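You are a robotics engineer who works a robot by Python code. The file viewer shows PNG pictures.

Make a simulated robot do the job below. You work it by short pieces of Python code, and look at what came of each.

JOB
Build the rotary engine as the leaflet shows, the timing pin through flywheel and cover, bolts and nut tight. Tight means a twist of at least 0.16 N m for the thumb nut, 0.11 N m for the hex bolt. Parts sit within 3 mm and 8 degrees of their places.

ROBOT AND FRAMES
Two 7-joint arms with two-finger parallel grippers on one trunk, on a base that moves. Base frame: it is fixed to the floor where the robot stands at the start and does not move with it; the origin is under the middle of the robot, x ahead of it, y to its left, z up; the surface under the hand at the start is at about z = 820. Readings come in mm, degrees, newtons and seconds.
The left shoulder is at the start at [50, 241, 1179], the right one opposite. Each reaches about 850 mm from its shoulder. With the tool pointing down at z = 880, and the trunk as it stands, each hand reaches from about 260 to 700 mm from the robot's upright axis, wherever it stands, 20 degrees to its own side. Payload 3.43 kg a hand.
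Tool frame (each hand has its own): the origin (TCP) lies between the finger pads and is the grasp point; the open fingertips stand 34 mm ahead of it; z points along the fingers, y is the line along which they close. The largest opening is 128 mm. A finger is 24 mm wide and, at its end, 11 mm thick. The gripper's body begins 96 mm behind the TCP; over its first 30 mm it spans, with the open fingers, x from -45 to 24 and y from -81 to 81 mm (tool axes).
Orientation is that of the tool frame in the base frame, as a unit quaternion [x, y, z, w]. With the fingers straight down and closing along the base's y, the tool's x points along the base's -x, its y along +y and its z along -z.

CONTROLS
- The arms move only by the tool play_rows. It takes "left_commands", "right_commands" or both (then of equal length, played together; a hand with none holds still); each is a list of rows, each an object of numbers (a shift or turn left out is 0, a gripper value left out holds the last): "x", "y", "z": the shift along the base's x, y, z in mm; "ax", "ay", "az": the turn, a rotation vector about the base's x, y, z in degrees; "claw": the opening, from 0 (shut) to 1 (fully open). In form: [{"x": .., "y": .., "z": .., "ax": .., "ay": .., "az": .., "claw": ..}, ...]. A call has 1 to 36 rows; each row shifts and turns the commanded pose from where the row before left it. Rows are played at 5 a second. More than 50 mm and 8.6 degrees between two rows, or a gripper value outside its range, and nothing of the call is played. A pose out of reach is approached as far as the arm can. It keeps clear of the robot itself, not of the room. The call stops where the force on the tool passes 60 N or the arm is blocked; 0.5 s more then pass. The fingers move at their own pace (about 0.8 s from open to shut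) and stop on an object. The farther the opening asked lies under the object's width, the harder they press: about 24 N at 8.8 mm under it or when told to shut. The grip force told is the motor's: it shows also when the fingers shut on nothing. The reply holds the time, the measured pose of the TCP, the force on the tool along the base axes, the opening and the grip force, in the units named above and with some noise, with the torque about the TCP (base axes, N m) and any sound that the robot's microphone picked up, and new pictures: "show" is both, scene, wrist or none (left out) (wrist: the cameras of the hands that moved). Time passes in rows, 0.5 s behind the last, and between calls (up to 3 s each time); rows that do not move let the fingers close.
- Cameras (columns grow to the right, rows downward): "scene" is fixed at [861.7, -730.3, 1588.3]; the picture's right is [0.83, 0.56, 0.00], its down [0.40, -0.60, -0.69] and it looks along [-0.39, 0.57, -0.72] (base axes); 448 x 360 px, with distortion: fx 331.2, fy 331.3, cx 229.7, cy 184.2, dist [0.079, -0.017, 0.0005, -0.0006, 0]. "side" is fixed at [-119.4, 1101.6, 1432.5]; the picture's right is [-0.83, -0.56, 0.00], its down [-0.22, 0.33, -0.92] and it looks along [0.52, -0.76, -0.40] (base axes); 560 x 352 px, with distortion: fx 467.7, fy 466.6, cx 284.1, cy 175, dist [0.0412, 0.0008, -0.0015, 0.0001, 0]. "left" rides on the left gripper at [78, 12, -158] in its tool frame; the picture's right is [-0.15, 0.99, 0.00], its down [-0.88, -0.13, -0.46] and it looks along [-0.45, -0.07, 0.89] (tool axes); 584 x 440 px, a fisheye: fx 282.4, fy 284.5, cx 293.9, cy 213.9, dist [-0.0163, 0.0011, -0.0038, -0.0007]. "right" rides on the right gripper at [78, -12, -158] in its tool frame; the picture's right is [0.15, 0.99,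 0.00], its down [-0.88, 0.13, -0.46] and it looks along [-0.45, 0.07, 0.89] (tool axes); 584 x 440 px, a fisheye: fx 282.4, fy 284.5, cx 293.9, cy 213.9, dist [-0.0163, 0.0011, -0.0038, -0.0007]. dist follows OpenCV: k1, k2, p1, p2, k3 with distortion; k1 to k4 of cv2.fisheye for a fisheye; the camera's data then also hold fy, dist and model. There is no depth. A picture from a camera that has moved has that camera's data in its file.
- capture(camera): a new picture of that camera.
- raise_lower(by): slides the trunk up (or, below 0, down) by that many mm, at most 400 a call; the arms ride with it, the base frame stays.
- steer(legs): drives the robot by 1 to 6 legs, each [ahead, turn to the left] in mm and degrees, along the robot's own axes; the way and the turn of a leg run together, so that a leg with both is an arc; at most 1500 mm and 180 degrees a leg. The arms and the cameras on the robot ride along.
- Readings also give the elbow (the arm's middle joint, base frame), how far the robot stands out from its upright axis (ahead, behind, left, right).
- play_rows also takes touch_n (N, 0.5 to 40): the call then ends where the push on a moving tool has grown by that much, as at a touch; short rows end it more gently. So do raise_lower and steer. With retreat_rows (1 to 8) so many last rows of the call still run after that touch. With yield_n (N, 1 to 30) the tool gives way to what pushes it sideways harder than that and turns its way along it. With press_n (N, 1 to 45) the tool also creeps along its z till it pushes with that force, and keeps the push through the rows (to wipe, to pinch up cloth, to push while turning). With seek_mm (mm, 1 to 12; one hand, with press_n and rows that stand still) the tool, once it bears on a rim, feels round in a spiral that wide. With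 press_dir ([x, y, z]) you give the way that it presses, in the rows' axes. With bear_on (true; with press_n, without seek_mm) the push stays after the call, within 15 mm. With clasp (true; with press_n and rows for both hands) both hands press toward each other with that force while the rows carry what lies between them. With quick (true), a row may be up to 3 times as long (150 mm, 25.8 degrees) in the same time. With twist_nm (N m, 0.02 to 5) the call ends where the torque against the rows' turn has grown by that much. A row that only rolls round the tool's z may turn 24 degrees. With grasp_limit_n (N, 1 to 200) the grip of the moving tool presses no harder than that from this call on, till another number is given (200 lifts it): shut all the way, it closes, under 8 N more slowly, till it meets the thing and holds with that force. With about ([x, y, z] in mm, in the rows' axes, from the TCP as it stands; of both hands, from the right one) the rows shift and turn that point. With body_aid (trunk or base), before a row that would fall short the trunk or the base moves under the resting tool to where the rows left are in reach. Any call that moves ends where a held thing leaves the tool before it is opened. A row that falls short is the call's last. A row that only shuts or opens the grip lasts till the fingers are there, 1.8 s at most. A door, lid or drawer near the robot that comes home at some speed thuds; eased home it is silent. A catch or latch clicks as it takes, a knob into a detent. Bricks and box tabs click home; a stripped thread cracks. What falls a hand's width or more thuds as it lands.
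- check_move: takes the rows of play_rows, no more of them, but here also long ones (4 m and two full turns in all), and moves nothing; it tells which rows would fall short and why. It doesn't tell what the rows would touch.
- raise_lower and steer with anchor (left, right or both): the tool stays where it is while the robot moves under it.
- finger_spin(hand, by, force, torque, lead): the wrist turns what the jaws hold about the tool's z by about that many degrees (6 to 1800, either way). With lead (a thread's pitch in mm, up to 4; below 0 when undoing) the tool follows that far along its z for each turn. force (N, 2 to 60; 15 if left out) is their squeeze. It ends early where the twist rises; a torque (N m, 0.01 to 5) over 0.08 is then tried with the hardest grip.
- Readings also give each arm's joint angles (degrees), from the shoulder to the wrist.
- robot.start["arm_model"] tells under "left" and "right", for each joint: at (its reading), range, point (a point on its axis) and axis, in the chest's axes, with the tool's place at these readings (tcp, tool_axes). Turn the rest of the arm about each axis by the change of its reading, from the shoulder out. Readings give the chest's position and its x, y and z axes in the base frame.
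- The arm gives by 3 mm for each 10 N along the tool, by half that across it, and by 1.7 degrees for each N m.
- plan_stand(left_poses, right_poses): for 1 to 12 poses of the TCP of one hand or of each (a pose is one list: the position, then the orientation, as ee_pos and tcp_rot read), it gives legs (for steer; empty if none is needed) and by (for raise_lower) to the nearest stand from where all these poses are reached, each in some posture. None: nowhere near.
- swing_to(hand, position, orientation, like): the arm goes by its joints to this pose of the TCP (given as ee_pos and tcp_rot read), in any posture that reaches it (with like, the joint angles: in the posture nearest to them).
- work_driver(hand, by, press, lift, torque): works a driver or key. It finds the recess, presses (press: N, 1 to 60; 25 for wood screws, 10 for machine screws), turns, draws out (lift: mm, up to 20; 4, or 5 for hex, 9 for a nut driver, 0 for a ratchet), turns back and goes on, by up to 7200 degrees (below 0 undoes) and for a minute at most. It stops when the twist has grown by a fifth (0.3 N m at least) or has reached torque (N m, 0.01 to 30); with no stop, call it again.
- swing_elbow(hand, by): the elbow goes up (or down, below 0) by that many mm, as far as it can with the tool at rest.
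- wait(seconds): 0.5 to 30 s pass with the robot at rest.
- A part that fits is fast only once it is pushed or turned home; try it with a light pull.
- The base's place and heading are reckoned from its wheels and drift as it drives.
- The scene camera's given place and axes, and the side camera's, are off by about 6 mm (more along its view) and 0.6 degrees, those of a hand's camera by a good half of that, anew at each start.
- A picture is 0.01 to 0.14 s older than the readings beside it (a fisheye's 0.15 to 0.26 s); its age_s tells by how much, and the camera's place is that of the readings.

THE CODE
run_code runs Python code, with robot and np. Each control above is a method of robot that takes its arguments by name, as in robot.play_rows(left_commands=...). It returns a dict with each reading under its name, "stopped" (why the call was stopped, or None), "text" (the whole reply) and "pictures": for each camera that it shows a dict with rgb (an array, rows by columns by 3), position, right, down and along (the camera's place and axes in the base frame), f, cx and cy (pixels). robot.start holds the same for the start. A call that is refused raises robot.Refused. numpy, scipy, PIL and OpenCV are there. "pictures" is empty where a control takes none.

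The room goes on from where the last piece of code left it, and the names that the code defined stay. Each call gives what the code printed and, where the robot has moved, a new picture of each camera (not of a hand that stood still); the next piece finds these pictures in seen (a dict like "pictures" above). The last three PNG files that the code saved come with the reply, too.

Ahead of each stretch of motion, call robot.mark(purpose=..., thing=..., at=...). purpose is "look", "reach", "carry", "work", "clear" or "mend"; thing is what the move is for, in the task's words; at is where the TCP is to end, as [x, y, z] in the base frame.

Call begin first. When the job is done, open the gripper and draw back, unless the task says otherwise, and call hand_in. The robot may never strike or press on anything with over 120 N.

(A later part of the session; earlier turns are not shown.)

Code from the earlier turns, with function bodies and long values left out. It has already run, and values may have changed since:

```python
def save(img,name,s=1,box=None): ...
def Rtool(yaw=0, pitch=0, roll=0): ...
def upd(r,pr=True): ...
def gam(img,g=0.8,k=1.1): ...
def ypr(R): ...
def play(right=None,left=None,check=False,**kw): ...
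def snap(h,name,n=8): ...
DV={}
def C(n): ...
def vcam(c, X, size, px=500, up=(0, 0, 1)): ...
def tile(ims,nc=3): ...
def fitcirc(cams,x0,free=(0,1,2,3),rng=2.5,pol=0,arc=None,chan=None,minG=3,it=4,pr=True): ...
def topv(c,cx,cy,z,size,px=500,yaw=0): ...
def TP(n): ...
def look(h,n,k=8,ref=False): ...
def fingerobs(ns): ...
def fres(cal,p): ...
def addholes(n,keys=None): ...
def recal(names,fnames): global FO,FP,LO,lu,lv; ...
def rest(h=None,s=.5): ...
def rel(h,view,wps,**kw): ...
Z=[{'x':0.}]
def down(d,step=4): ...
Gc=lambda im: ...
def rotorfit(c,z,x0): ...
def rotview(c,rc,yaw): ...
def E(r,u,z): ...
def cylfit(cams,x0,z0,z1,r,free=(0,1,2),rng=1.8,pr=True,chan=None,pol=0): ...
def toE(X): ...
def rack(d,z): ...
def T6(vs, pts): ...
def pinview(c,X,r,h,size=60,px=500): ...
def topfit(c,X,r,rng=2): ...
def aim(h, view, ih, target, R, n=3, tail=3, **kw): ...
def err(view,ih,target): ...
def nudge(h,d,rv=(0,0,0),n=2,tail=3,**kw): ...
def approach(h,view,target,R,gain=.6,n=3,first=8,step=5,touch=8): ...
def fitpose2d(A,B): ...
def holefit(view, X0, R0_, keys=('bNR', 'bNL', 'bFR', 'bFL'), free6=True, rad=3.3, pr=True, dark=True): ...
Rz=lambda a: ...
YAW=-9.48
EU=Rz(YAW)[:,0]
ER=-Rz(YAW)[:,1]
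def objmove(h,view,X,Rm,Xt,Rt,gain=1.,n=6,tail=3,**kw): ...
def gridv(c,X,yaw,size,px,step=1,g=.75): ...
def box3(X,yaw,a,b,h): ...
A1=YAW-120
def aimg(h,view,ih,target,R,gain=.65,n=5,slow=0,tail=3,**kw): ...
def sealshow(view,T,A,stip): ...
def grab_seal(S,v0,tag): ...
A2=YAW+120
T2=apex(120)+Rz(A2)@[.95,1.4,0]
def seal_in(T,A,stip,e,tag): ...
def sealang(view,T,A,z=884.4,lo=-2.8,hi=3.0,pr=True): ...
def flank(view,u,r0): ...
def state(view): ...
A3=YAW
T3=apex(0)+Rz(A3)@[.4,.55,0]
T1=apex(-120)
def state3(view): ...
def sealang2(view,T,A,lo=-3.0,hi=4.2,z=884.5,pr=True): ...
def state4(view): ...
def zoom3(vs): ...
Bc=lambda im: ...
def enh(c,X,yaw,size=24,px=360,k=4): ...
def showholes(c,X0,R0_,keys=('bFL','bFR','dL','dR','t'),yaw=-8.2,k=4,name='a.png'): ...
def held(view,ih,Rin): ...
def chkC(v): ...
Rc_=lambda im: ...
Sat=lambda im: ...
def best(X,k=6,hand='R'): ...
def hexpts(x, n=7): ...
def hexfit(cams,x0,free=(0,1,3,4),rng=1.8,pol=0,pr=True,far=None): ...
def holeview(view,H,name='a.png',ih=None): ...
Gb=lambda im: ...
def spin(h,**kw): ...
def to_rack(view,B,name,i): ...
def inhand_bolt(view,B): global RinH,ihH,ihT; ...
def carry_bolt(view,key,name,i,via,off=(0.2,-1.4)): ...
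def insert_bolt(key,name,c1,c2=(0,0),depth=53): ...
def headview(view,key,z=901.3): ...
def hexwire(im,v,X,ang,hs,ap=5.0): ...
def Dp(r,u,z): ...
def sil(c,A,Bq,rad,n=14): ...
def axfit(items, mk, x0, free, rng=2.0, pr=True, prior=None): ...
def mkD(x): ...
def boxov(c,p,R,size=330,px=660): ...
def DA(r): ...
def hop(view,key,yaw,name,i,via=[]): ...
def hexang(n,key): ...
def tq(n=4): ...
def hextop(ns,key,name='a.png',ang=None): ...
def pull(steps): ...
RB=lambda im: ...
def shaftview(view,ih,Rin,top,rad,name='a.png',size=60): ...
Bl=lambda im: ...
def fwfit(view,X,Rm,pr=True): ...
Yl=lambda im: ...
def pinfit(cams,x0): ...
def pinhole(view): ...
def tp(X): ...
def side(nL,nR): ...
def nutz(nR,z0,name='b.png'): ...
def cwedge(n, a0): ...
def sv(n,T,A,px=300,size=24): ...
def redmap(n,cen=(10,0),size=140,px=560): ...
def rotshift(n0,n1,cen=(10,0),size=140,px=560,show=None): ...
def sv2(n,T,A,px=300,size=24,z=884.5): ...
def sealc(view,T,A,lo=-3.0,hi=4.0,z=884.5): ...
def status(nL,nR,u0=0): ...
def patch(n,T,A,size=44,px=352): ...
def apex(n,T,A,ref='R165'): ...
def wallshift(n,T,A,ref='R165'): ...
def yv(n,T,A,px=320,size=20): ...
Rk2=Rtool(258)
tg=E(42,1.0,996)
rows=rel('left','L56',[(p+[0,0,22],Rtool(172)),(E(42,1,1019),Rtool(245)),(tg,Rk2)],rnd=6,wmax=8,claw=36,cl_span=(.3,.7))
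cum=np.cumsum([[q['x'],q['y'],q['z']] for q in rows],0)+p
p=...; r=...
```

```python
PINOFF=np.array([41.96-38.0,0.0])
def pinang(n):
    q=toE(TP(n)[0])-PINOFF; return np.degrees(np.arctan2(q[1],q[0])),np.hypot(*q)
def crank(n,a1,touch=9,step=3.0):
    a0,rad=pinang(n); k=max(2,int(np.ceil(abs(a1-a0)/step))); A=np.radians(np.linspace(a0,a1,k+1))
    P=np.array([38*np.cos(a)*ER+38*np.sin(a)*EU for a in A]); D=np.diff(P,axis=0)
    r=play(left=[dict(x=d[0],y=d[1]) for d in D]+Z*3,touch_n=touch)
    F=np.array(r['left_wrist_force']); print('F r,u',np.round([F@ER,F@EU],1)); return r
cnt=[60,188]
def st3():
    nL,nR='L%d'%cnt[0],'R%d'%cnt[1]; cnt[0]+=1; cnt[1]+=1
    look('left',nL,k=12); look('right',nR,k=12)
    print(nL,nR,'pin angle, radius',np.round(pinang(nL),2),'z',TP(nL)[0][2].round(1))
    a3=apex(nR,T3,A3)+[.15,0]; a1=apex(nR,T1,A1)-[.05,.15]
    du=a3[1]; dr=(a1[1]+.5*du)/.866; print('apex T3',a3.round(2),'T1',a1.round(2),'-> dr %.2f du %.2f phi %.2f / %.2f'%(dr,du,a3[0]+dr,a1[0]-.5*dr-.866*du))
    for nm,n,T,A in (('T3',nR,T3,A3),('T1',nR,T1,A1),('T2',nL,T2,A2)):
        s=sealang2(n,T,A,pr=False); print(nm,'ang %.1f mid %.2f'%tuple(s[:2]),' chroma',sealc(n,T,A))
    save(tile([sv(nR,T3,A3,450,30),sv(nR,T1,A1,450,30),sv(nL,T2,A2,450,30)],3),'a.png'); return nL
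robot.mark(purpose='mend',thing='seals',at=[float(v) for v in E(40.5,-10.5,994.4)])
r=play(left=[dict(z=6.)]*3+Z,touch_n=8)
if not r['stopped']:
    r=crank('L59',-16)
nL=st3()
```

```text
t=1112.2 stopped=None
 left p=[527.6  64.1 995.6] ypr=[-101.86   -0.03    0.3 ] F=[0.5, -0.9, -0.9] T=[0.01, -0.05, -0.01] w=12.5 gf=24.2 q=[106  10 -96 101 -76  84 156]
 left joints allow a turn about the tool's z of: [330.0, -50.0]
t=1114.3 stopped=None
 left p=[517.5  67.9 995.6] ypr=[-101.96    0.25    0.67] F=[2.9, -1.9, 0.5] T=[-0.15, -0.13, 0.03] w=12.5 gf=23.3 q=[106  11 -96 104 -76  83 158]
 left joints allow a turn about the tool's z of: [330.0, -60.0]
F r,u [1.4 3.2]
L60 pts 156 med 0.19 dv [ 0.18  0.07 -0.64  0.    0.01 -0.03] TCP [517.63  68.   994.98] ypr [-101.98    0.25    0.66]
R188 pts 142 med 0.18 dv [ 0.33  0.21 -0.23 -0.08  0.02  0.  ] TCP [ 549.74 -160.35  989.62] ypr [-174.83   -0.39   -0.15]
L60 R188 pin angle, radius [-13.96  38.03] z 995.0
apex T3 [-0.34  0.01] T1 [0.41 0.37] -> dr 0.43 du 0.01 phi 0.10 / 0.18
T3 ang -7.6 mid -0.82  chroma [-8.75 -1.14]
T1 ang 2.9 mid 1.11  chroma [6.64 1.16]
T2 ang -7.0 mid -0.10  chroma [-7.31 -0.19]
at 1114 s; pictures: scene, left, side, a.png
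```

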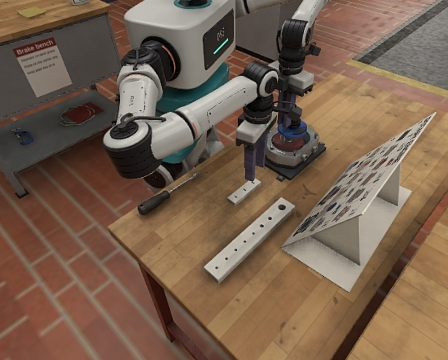

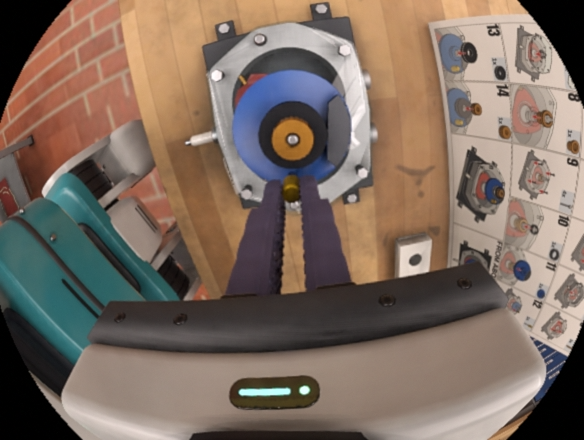

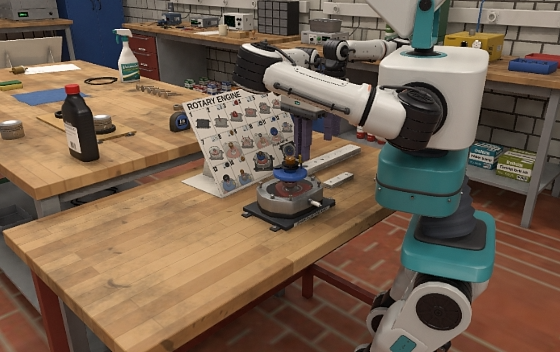

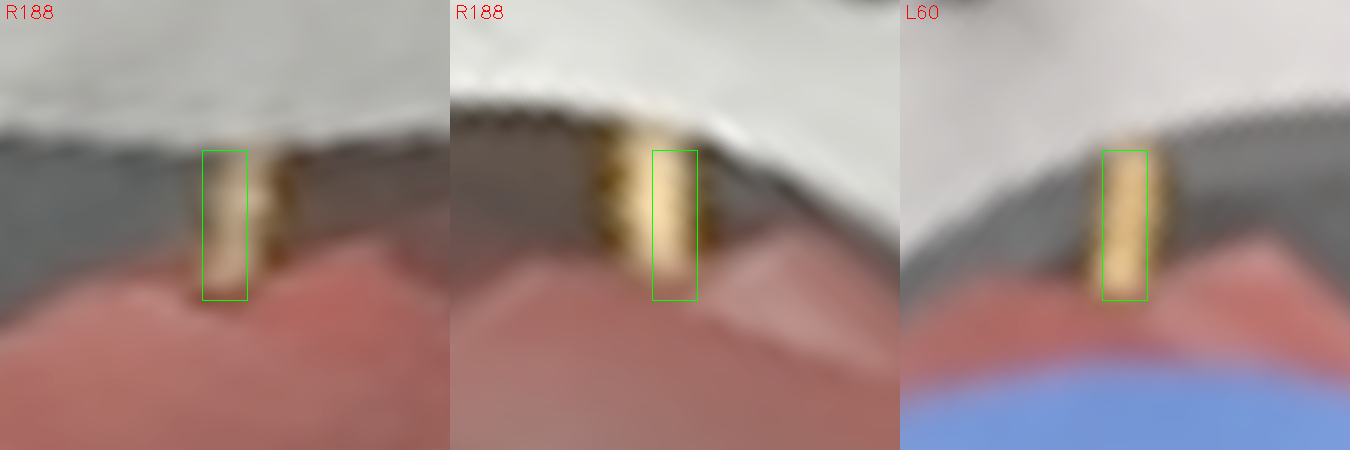

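```python
r=crank(nL,-26,touch=7)
nL=st3()
save(gam(topv(C(nL),*E(0,0,0)[:2],939,130,600,yaw=YAW),.7),'b.png')
```

```text
t=1116.1 stopped=None
 left p=[508.9  71.6 995.9] ypr=[-101.91    0.33    0.54] F=[3.1, -3.2, 0.6] T=[-0.19, -0.17, 0.0] w=12.5 gf=24.1 q=[106  12 -96 106 -76  83 159]
 left joints allow a turn about the tool's z of: [330.0, -60.0]
F r,u [2.6 3.6]
L61 pts 151 med 0.17 dv [ 1.1   0.11 -0.92 -0.03 -0.12 -0.06] TCP [510.21  71.71 994.91] ypr [-101.97    0.33    0.66]
R189 pts 142 med 0.17 dv [ 0.29  0.1  -0.19 -0.07  0.01 -0.01] TCP [ 549.73 -160.42  989.63] ypr [-174.83   -0.41   -0.16]
L61 R189 pin angle, radius [-26.39  38.48] z 994.9
apex T3 [1.18 0.31] T1 [-0.18 -0.99] -> dr -0.97 du 0.31 phi 0.21 / 0.04
T3 ang -8.5 mid 0.07  chroma [-11.04  -0.24]
T1 ang 3.4 mid 0.67  chroma [7.03 0.77]
T2 ang 2.0 mid -2.10  chroma [-0.51 -2.12]
at 1116 s; pictures: scene, left, side, a.png, b.png
```

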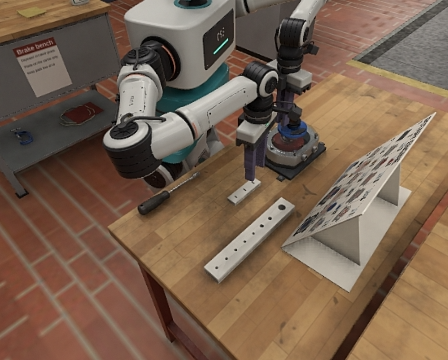

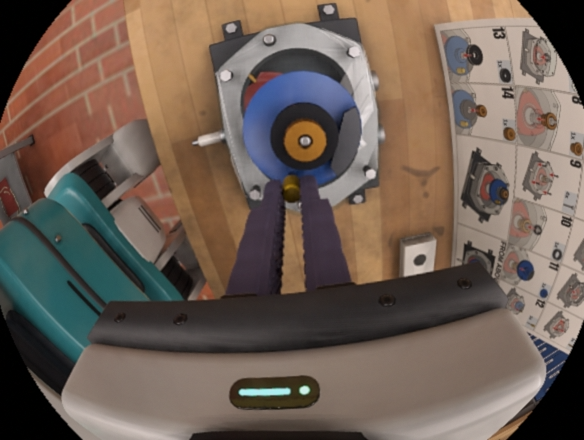

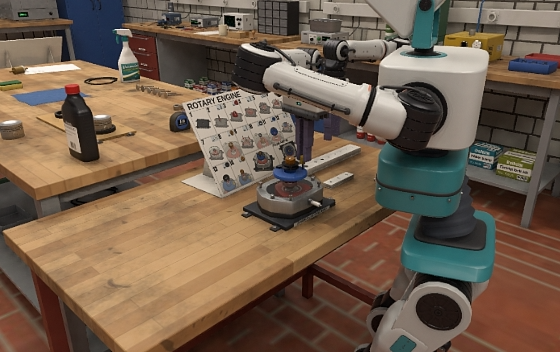

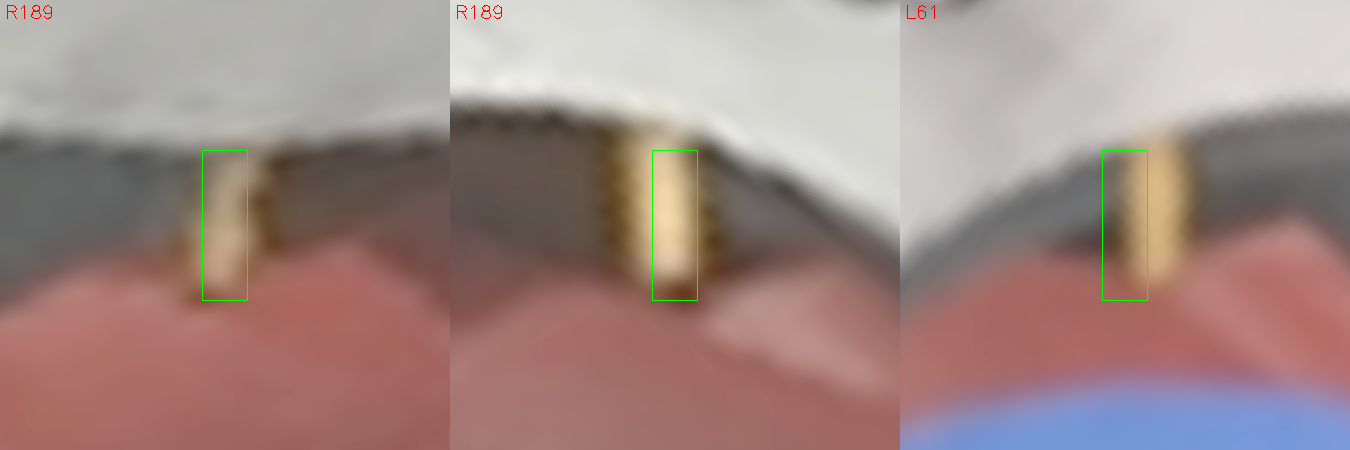

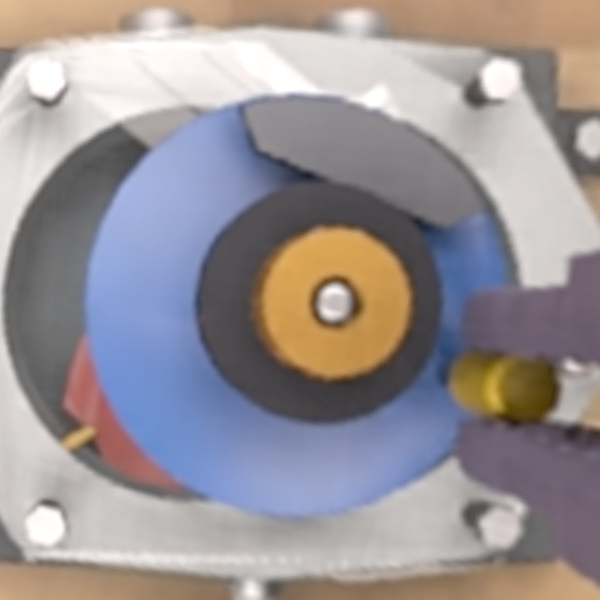

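```python
r=crank(nL,-33.5,touch=6,step=2.5)
nL=st3()
save(gam(topv(C(nL),*E(0,0,0)[:2],939,130,600,yaw=YAW),.7),'b.png')
```

```text
t=1117.5 stopped=None
 left p=[506.4  74.9 995. ] ypr=[-101.98    0.37    0.7 ] F=[1.6, -3.3, -1.1] T=[-0.19, -0.19, -0.02] w=12.5 gf=24.0 q=[106  13 -96 107 -76  83 160]
 left joints allow a turn about the tool's z of: [330.0, -60.0]
F r,u [3.  2.1]
L62 pts 151 med 0.19 dv [-0.03  0.12 -0.1  -0.02 -0.07 -0.03] TCP [506.51  74.94 994.87] ypr [-102.01    0.38    0.77]
R190 pts 145 med 0.17 dv [ 0.34  0.07 -0.16 -0.06  0.02 -0.  ] TCP [ 549.82 -160.44  989.58] ypr [-174.83   -0.39   -0.16]
L62 R190 pin angle, radius [-33.72  38.35] z 994.9
apex T3 [1.59 0.87] T1 [-0.52 -2.04] -> dr -1.86 du 0.87 phi -0.27 / -0.35
T3 ang -11.9 mid 0.43  chroma [-12.05   0.24]
T1 ang 4.2 mid 0.61  chroma [7.39 0.76]
T2 ang 8.5 mid -3.27  chroma [ 6.66 -3.23]
at 1118 s; pictures: scene, left, side, a.png, b.png
```

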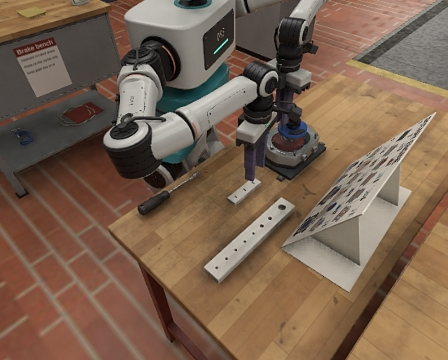

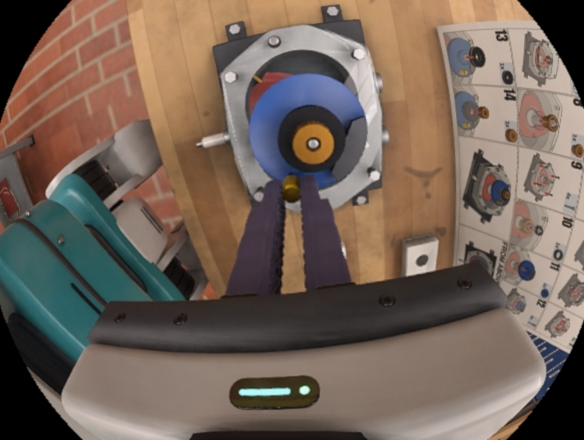

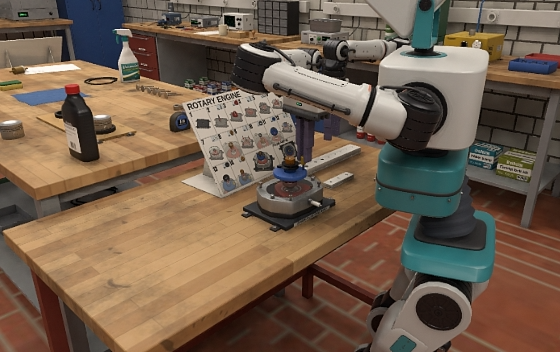

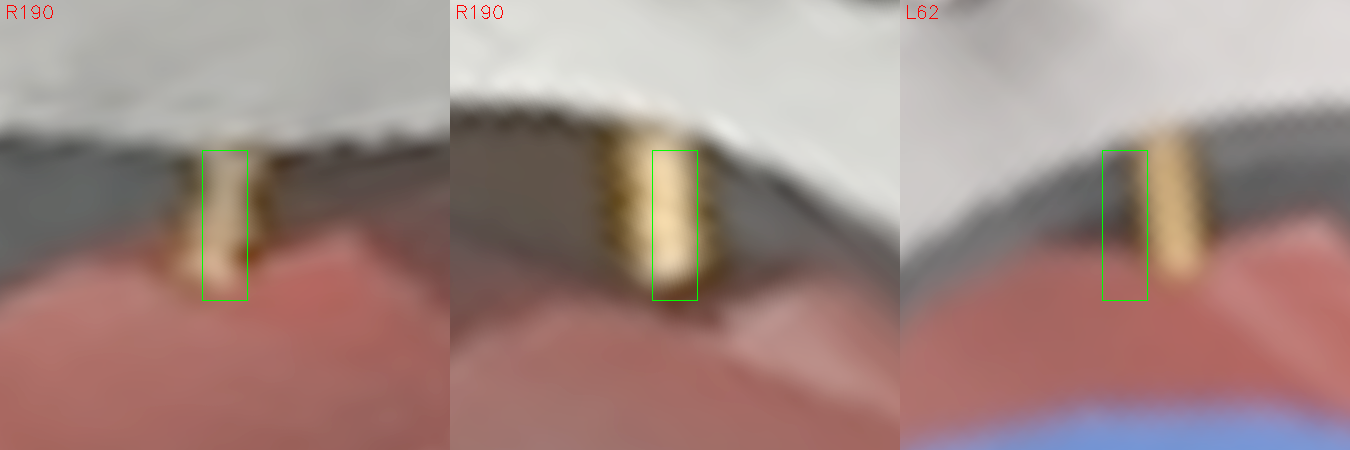

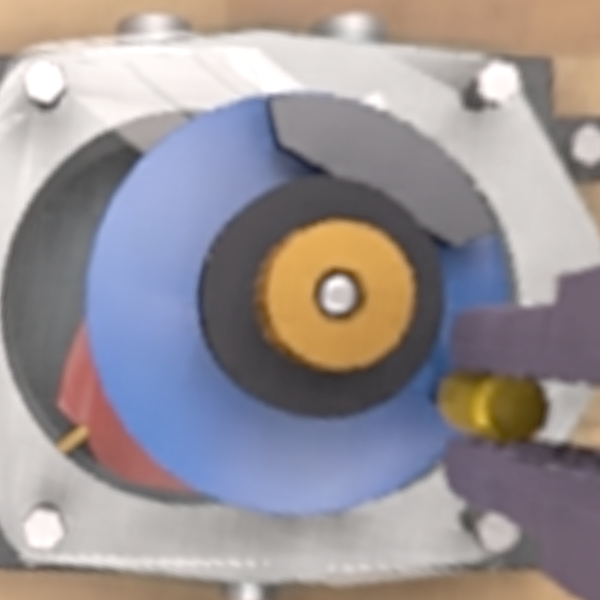

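```python
r=crank(nL,-37.5,touch=6,step=2)
nL=st3()
```

```text
t=1118.7 stopped=None
 left p=[505.1  75.6 994.7] ypr=[-102.01    0.39    0.86] F=[4.4, -3.8, 0.8] T=[-0.22, -0.25, 0.01] w=12.5 gf=24.2 q=[106  13 -96 108 -76  82 160]
 left joints allow a turn about the tool's z of: [330.0, -60.0]
F r,u [3. 5.]
L63 pts 151 med 0.18 dv [ 0.6   0.53  0.09 -0.07 -0.02  0.02] TCP [505.74  75.98 994.86] ypr [-102.      0.46    0.9 ]
R191 pts 141 med 0.17 dv [ 0.27  0.15 -0.11 -0.07  0.01 -0.  ] TCP [ 549.79 -160.47  989.62] ypr [-174.83   -0.4    -0.16]
L63 R191 pin angle, radius [-35.63  38.14] z 994.9
apex T3 [1.81 0.67] T1 [-1.04 -2.46] -> dr -2.45 du 0.67 phi -0.65 / -0.39
T3 ang -10.1 mid 0.41  chroma [-11.28   0.22]
T1 ang 2.9 mid 0.58  chroma [6.46 0.71]
T2 ang 8.8 mid -3.24  chroma [ 6.53 -3.21]
at 1119 s; pictures: scene, side, a.png
```

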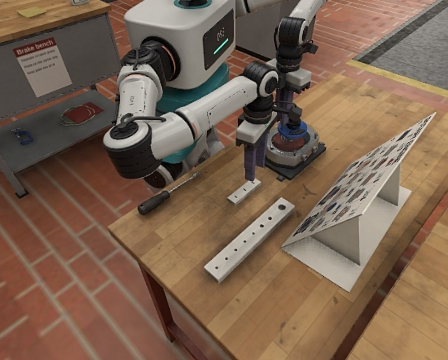

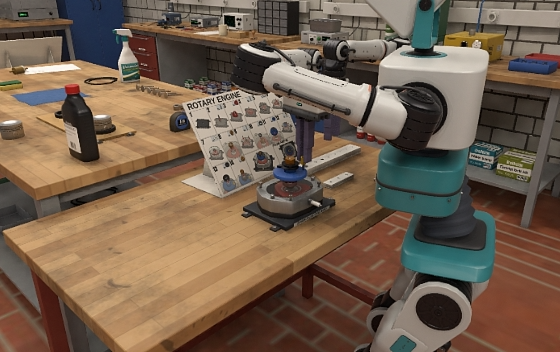

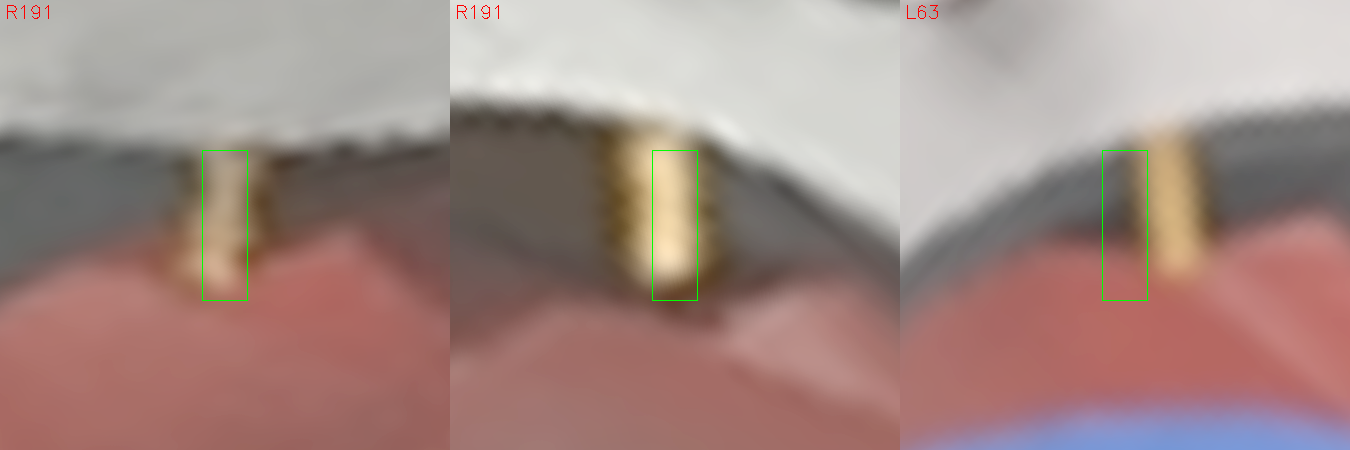

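```python
r=crank(nL,0,touch=14,step=4)
nL=st3()
save(gam(topv(C(nL),*E(0,0,0)[:2],939,130,600,yaw=YAW),.7),'b.png')
```

```text
t=1121.3 stopped=None
 left p=[525.1  66.4 994.2] ypr=[-101.96   -0.1    -0.1 ] F=[-0.8, 1.5, -0.1] T=[0.08, 0.09, -0.01] w=12.5 gf=23.9 q=[106  10 -96 101 -76  84 156]
 left joints allow a turn about the tool's z of: [330.0, -50.0]
F r,u [-1.3 -1. ]
L64 pts 160 med 0.17 dv [-0.42  0.25 -0.69  0.02  0.03 -0.02] TCP [524.59  66.73 993.48] ypr [-101.98   -0.12   -0.13]
R192 pts 141 med 0.16 dv [ 0.26  0.16 -0.03 -0.07  0.02 -0.01] TCP [ 549.45 -160.03  989.97] ypr [-174.83   -0.43   -0.13]
L64 R192 pin angle, radius [-3.25 37.07] z 993.5
apex T3 [1.02 0.59] T1 [-0.47 -1.  ] -> dr -0.82 du 0.59 phi 0.20 / -0.57
T3 ang -3.7 mid 0.07  chroma [-6.24 -0.23]
T1 ang 2.9 mid 0.57  chroma [7.1  0.67]
T2 ang 4.4 mid -2.75  chroma [ 2.57 -2.83]
at 1121 s; pictures: scene, left, side, a.png, b.png
```

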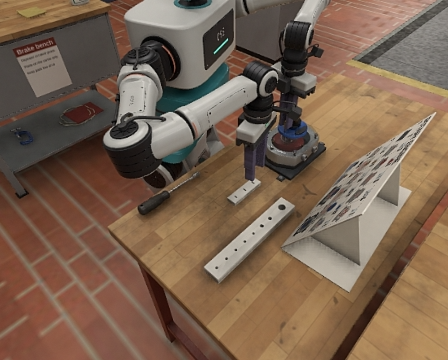

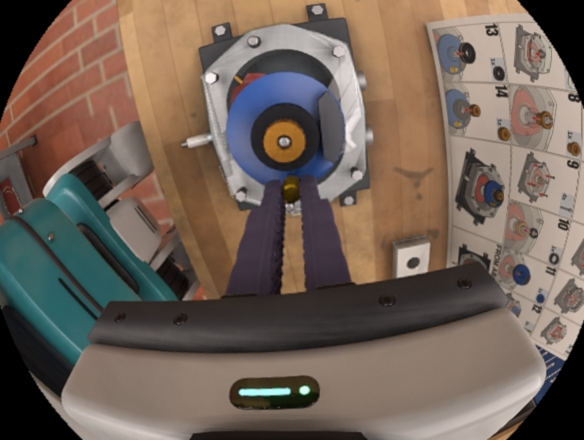

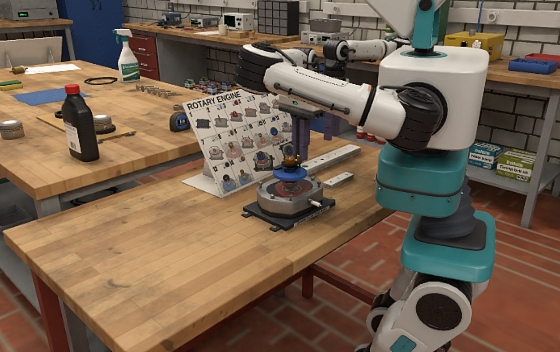

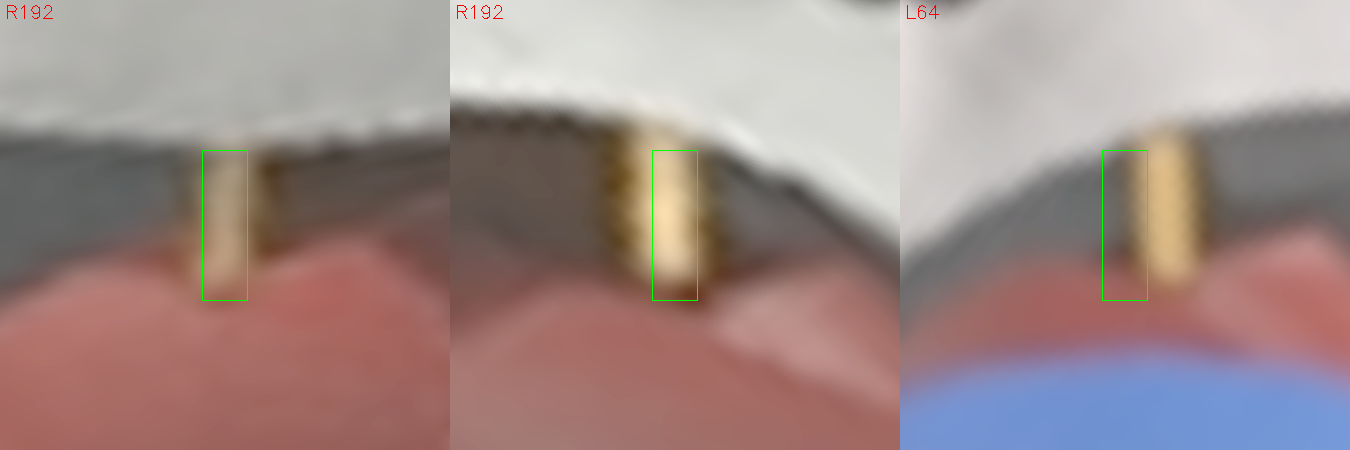

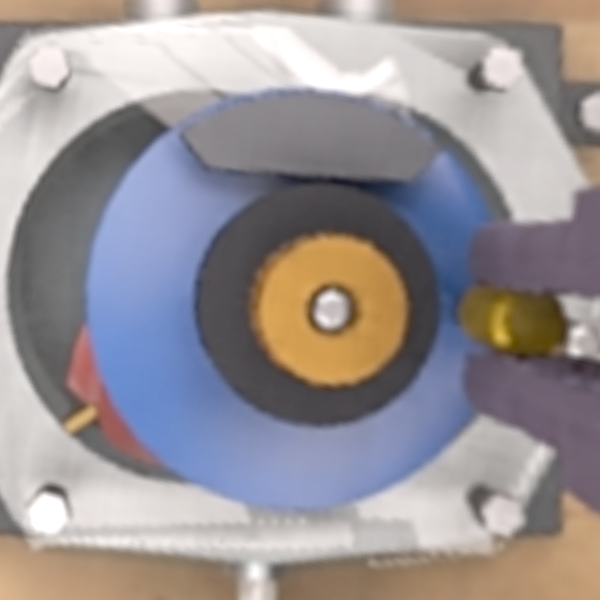

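```python
r=crank(nL,3.0,touch=8,step=2.2)
nL=st3()
save(gam(topv(C(nL),*E(0,0,0)[:2],939,130,600,yaw=YAW),.7),'b.png')
```

```text
t=1122.7 stopped=None
 left p=[527.3  66.3 995.3] ypr=[-102.01    0.04   -0.15] F=[-2.5, -0.4, 1.2] T=[0.02, 0.15, 0.01] w=12.5 gf=24.3 q=[106  10 -96 101 -75  84 156]
 left joints allow a turn about the tool's z of: [330.0, -50.0]
F r,u [ 0.8 -2.4]
L65 pts 161 med 0.18 dv [ 0.62  0.34 -0.62 -0.04  0.03  0.04] TCP [527.91  66.49 994.73] ypr [-101.97    0.08   -0.17]
R193 pts 139 med 0.16 dv [ 0.4   0.13 -0.2  -0.08  0.03 -0.01] TCP [ 549.39 -160.24  989.91] ypr [-174.83   -0.42   -0.14]
L65 R193 pin angle, radius [ 1.9  36.73] z 994.7
apex T3 [0.6  0.32] T1 [-0.47 -0.76] -> dr -0.69 du 0.32 phi -0.09 / -0.40
T3 ang -3.2 mid -0.47  chroma [-4.72 -0.75]
T1 ang 3.5 mid 0.62  chroma [8.03 0.69]
T2 ang 4.6 mid -2.16  chroma [ 2.69 -2.27]
at 1123 s; pictures: scene, left, side, a.png, b.png
```

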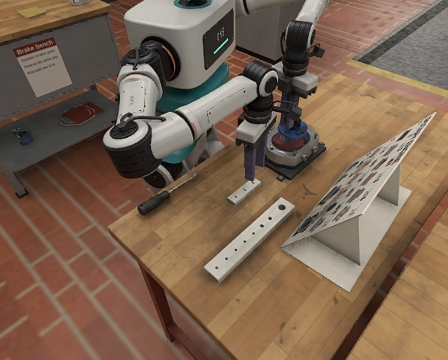

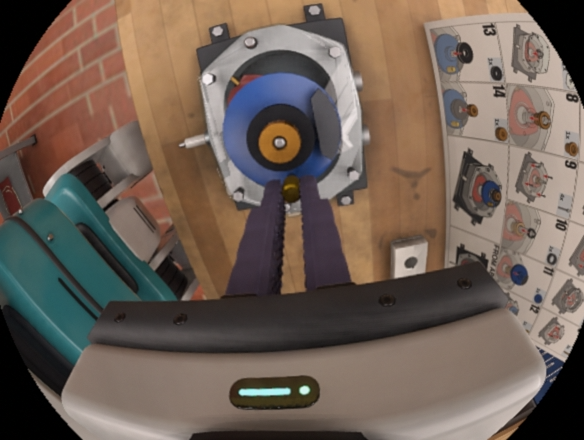

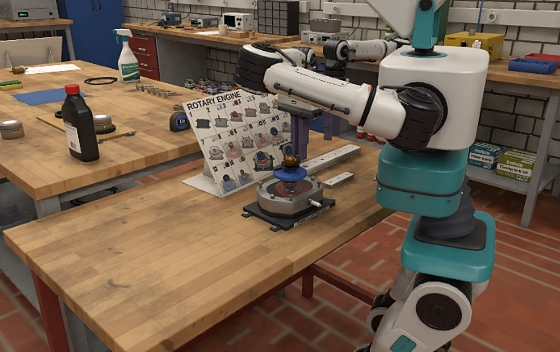

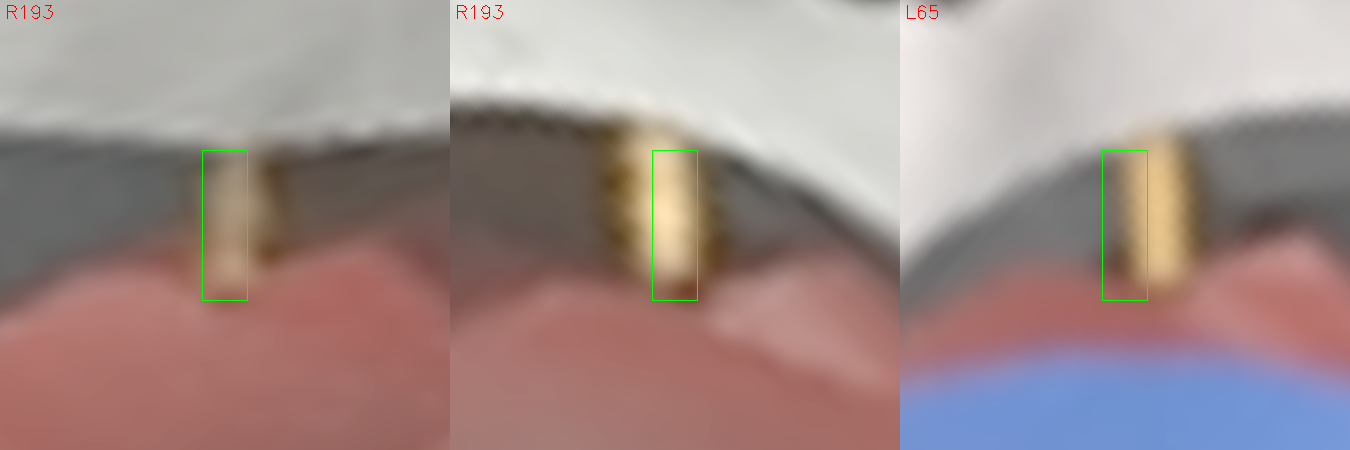

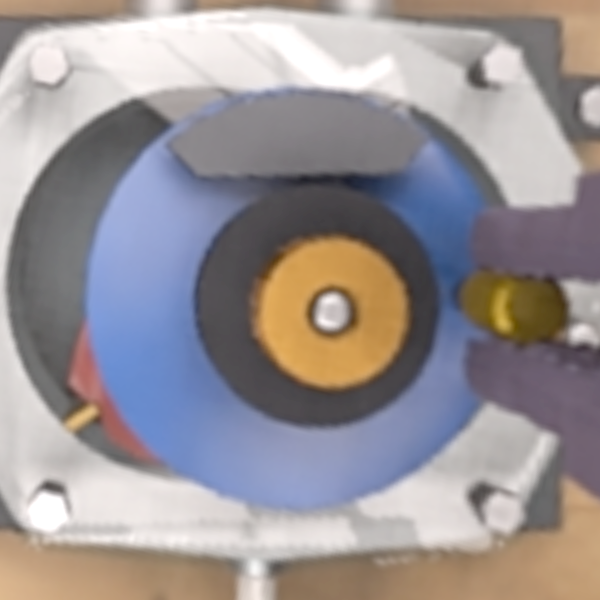

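```python
print('T1 chroma baseline',[sealc(n,T1,A1) for n in ('R164','R165','R170','R176','R181')])
r=crank(nL,6.5,touch=8,step=2.2)
nL=st3()
```

```text
T1 chroma baseline [array([4.33, 0.74]), array([4.34, 0.69]), array([4.87, 0.69]), array([3.72, 0.44]), array([4.46, 0.4 ])]
t=1124.1 stopped=None
 left p=[532.1  65.1 994.5] ypr=[-101.95   -0.18   -0.14] F=[-1.6, 0.8, -0.1] T=[0.06, 0.11, -0.03] w=12.5 gf=24.0 q=[106  10 -96 100 -75  84 155]
 left joints allow a turn about the tool's z of: [330.0, -50.0]
F r,u [-0.5 -1.7]
L66 pts 162 med 0.18 dv [-0.16  1.14 -0.43 -0.09  0.06  0.01] TCP [531.73  66.03 994.2 ] ypr [-101.94   -0.08   -0.19]
R194 pts 137 med 0.15 dv [ 0.25  0.08 -0.15 -0.07  0.01 -0.01] TCP [ 549.37 -160.1   989.94] ypr [-174.83   -0.44   -0.13]
L66 R194 pin angle, radius [ 7.89 36.88] z 994.2
apex T3 [0.09 0.36] T1 [-0.   -0.21] -> dr -0.03 du 0.36 phi 0.06 / -0.30
T3 ang -2.4 mid -0.59  chroma [-3.36 -0.87]
T1 ang 3.5 mid 0.78  chroma [7.26 0.85]
T2 ang 0.8 mid -1.70  chroma [ 0.68 -1.84]
at 1124 s; pictures: scene, left, side, a.png
```

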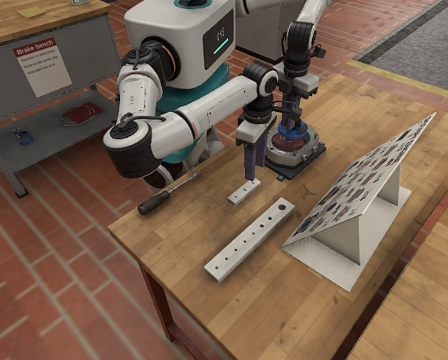

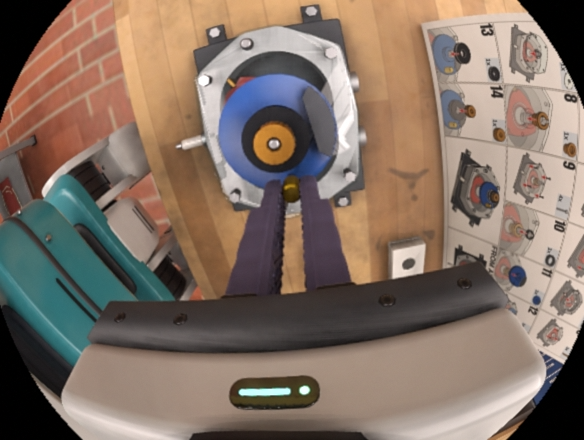

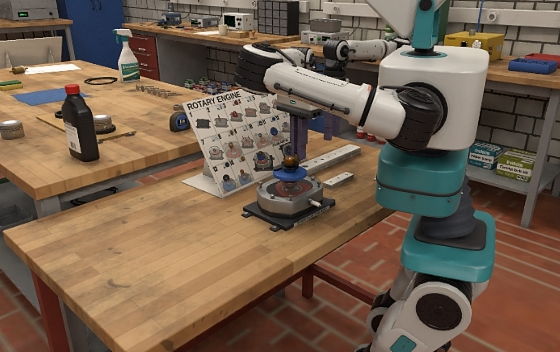

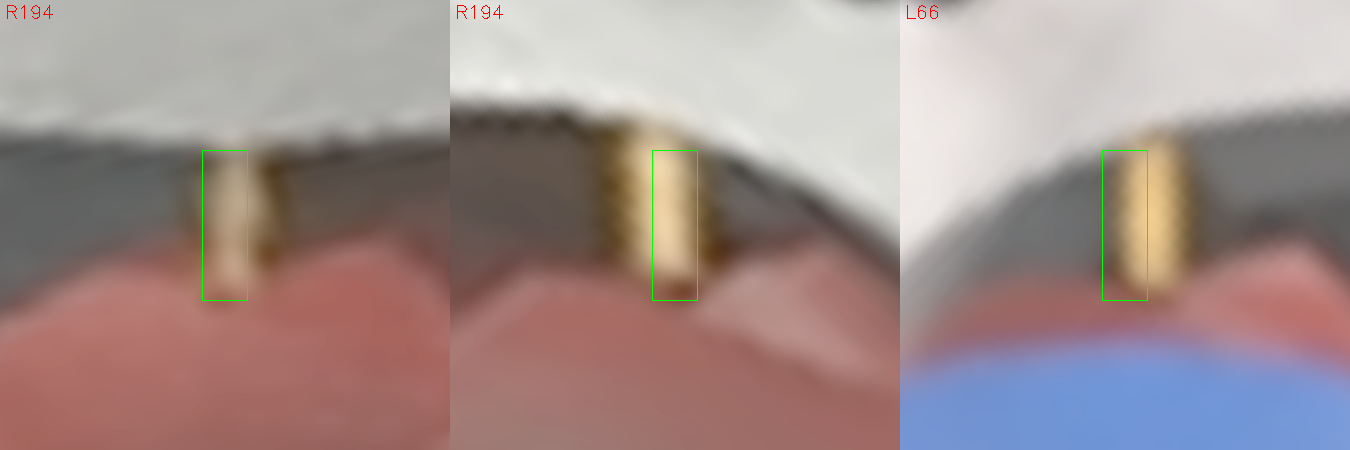

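```python
robot.mark(purpose='mend',thing='timing pin',at=[float(v) for v in E(42,.5,976.4)])
p,R=TP(nL); t=E(41.96,.5,987); d=t-p; print(d)
r=play(left=[dict(x=d[0]/3,y=d[1]/3*.7,z=d[2]/3)]*3+Z*3,touch_n=8)
nL=st3(); p,R=TP(nL); print('TCP r,u',toE(p),ypr(R))
save(tile([gam(vcam(C('R187'),E(38,0,905),70,600)['rgb'],.7),gam(vcam(C('R%d'%(cnt[1]-1)),E(38,0,905),70,600)['rgb'],.7)],2),'b.png')
```

```text
[-4.742 -0.699 -7.195]
t=1125.5 stopped=None
 left p=[527.3  64.2 988. ] ypr=[-102.02   -0.28    0.15] F=[0.7, 2.2, 0.9] T=[0.14, -0.04, -0.03] w=12.5 gf=23.6 q=[105  10 -97 101 -76  83 156]
 left joints allow a turn about the tool's z of: [330.0, -50.0]
L67 pts 150 med 0.17 dv [0.08 1.17 0.36 0.07 0.05 0.09] TCP [527.37  65.48 988.29] ypr [-101.93   -0.33    0.09]
R195 pts 143 med 0.15 dv [ 0.42  0.23 -0.23 -0.09  0.03 -0.01] TCP [ 549.64 -159.92  989.81] ypr [-174.84   -0.4    -0.11]
L67 R195 pin angle, radius [ 1.29 37.8 ] z 988.3
apex T3 [-0.09  0.47] T1 [ 0.02 -0.29] -> dr -0.06 du 0.47 phi -0.15 / -0.37
T3 ang -2.0 mid -0.63  chroma [-3.4  -0.91]
T1 ang 1.7 mid 0.94  chroma [5.65 1.  ]
T2 ang 0.7 mid -1.71  chroma [ 0.47 -1.83]
TCP r,u [41.747  0.852] [-101.933   -0.334    0.09 ]
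at 1126 s; pictures: scene, left, side, a.png, b.png
```

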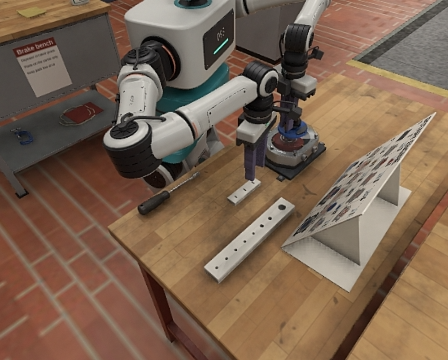

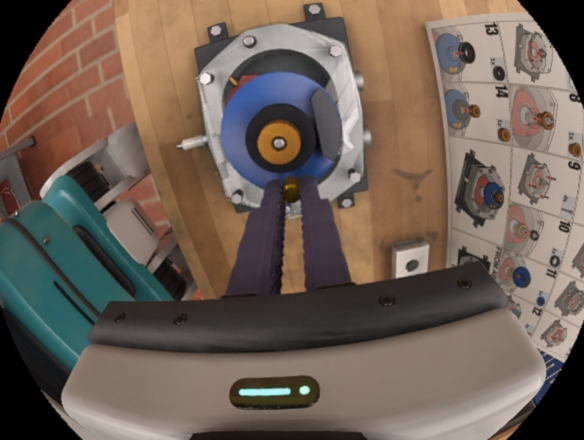

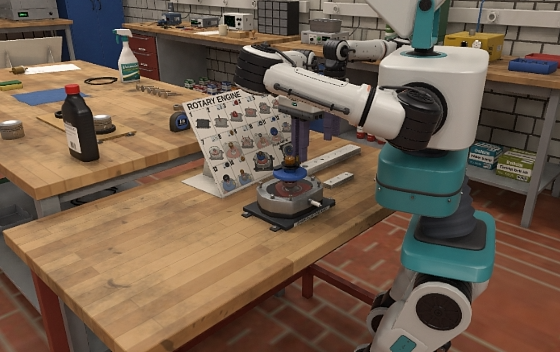

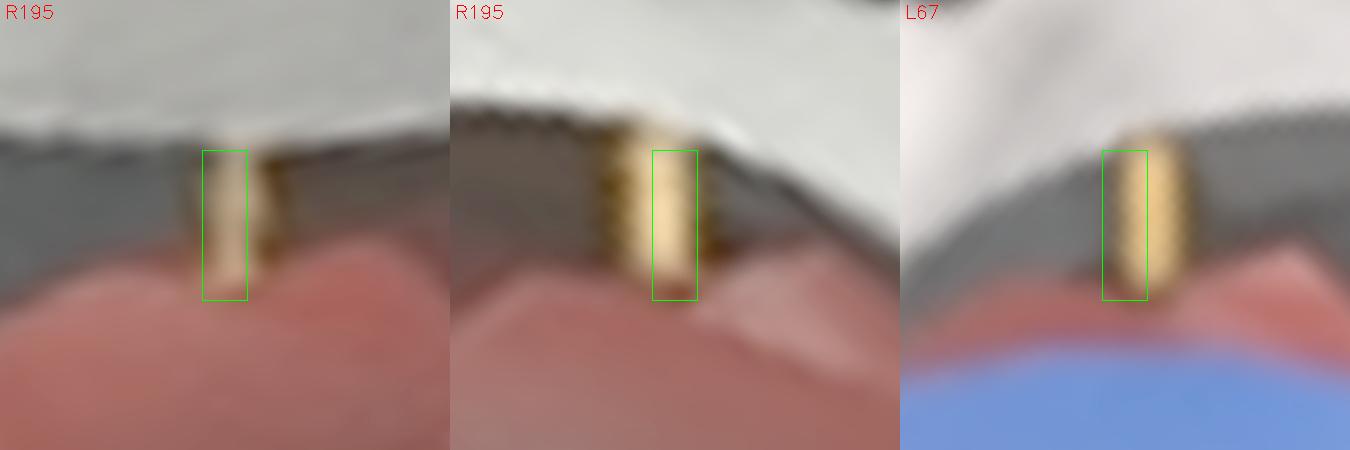

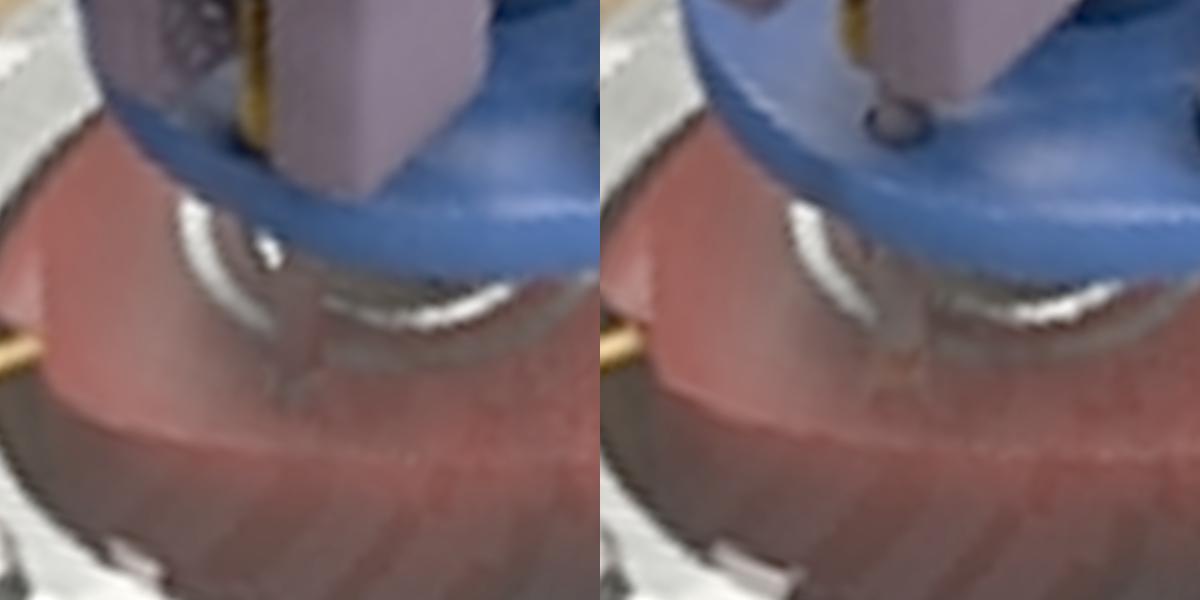

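```python
r=play(left=down(14,2.5)+Z*2,touch_n=6)
nL=st3(); p,R=TP(nL); print('TCP r,u',toE(p),p[2],ypr(R))
save(tile([gam(vcam(C('R187'),E(38,0,915),80,600)['rgb'],.7),gam(vcam(C('R%d'%(cnt[1]-1)),E(38,0,915),80,600)['rgb'],.7)],2),'b.png')
```

```text
t=1127.6 stopped=stopped in row 8 (left hand): the force on the tool changed by as much as was asked; the commanded pose now lies on the row's line, as far along as the tool got
 left p=[527.   64.2 976.8] ypr=[-101.91   -0.08    0.01] F=[-0.4, 0.3, 0.9] T=[0.03, -0.03, -0.01] w=12.5 gf=23.5 q=[104  10 -98 102 -78  82 157]
 left joints allow a turn about the tool's z of: [330.0, -50.0] | stopped in row 8 (left hand): the force on the tool changed by as much as was asked; the commanded pose now lies on the row's line, as far along as the tool got
L68 pts 143 med 0.18 dv [-0.44  0.9  -0.7   0.01  0.01 -0.09] TCP [526.4   65.14 976.08] ypr [-101.99   -0.09   -0.  ]
R196 pts 143 med 0.15 dv [ 0.5   0.16 -0.49 -0.08  0.04 -0.  ] TCP [ 549.6  -160.14  989.56] ypr [-174.83   -0.39   -0.13]
L68 R196 pin angle, radius [-0.08 38.28] z 976.1
apex T3 [0.16 0.3 ] T1 [-0.04 -0.05] -> dr 0.11 du 0.30 phi 0.28 / -0.35
T3 ang -1.3 mid -0.88  chroma [-3.29 -1.1 ]
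T1 ang 2.9 mid 0.97  chroma [6.26 1.01]
T2 ang 0.9 mid -1.76  chroma [ 0.63 -1.88]
TCP r,u [42.243 -0.054] 976.0790772959706 [-101.992   -0.092   -0.001]
at 1128 s; pictures: scene, left, side, a.png, b.png
```

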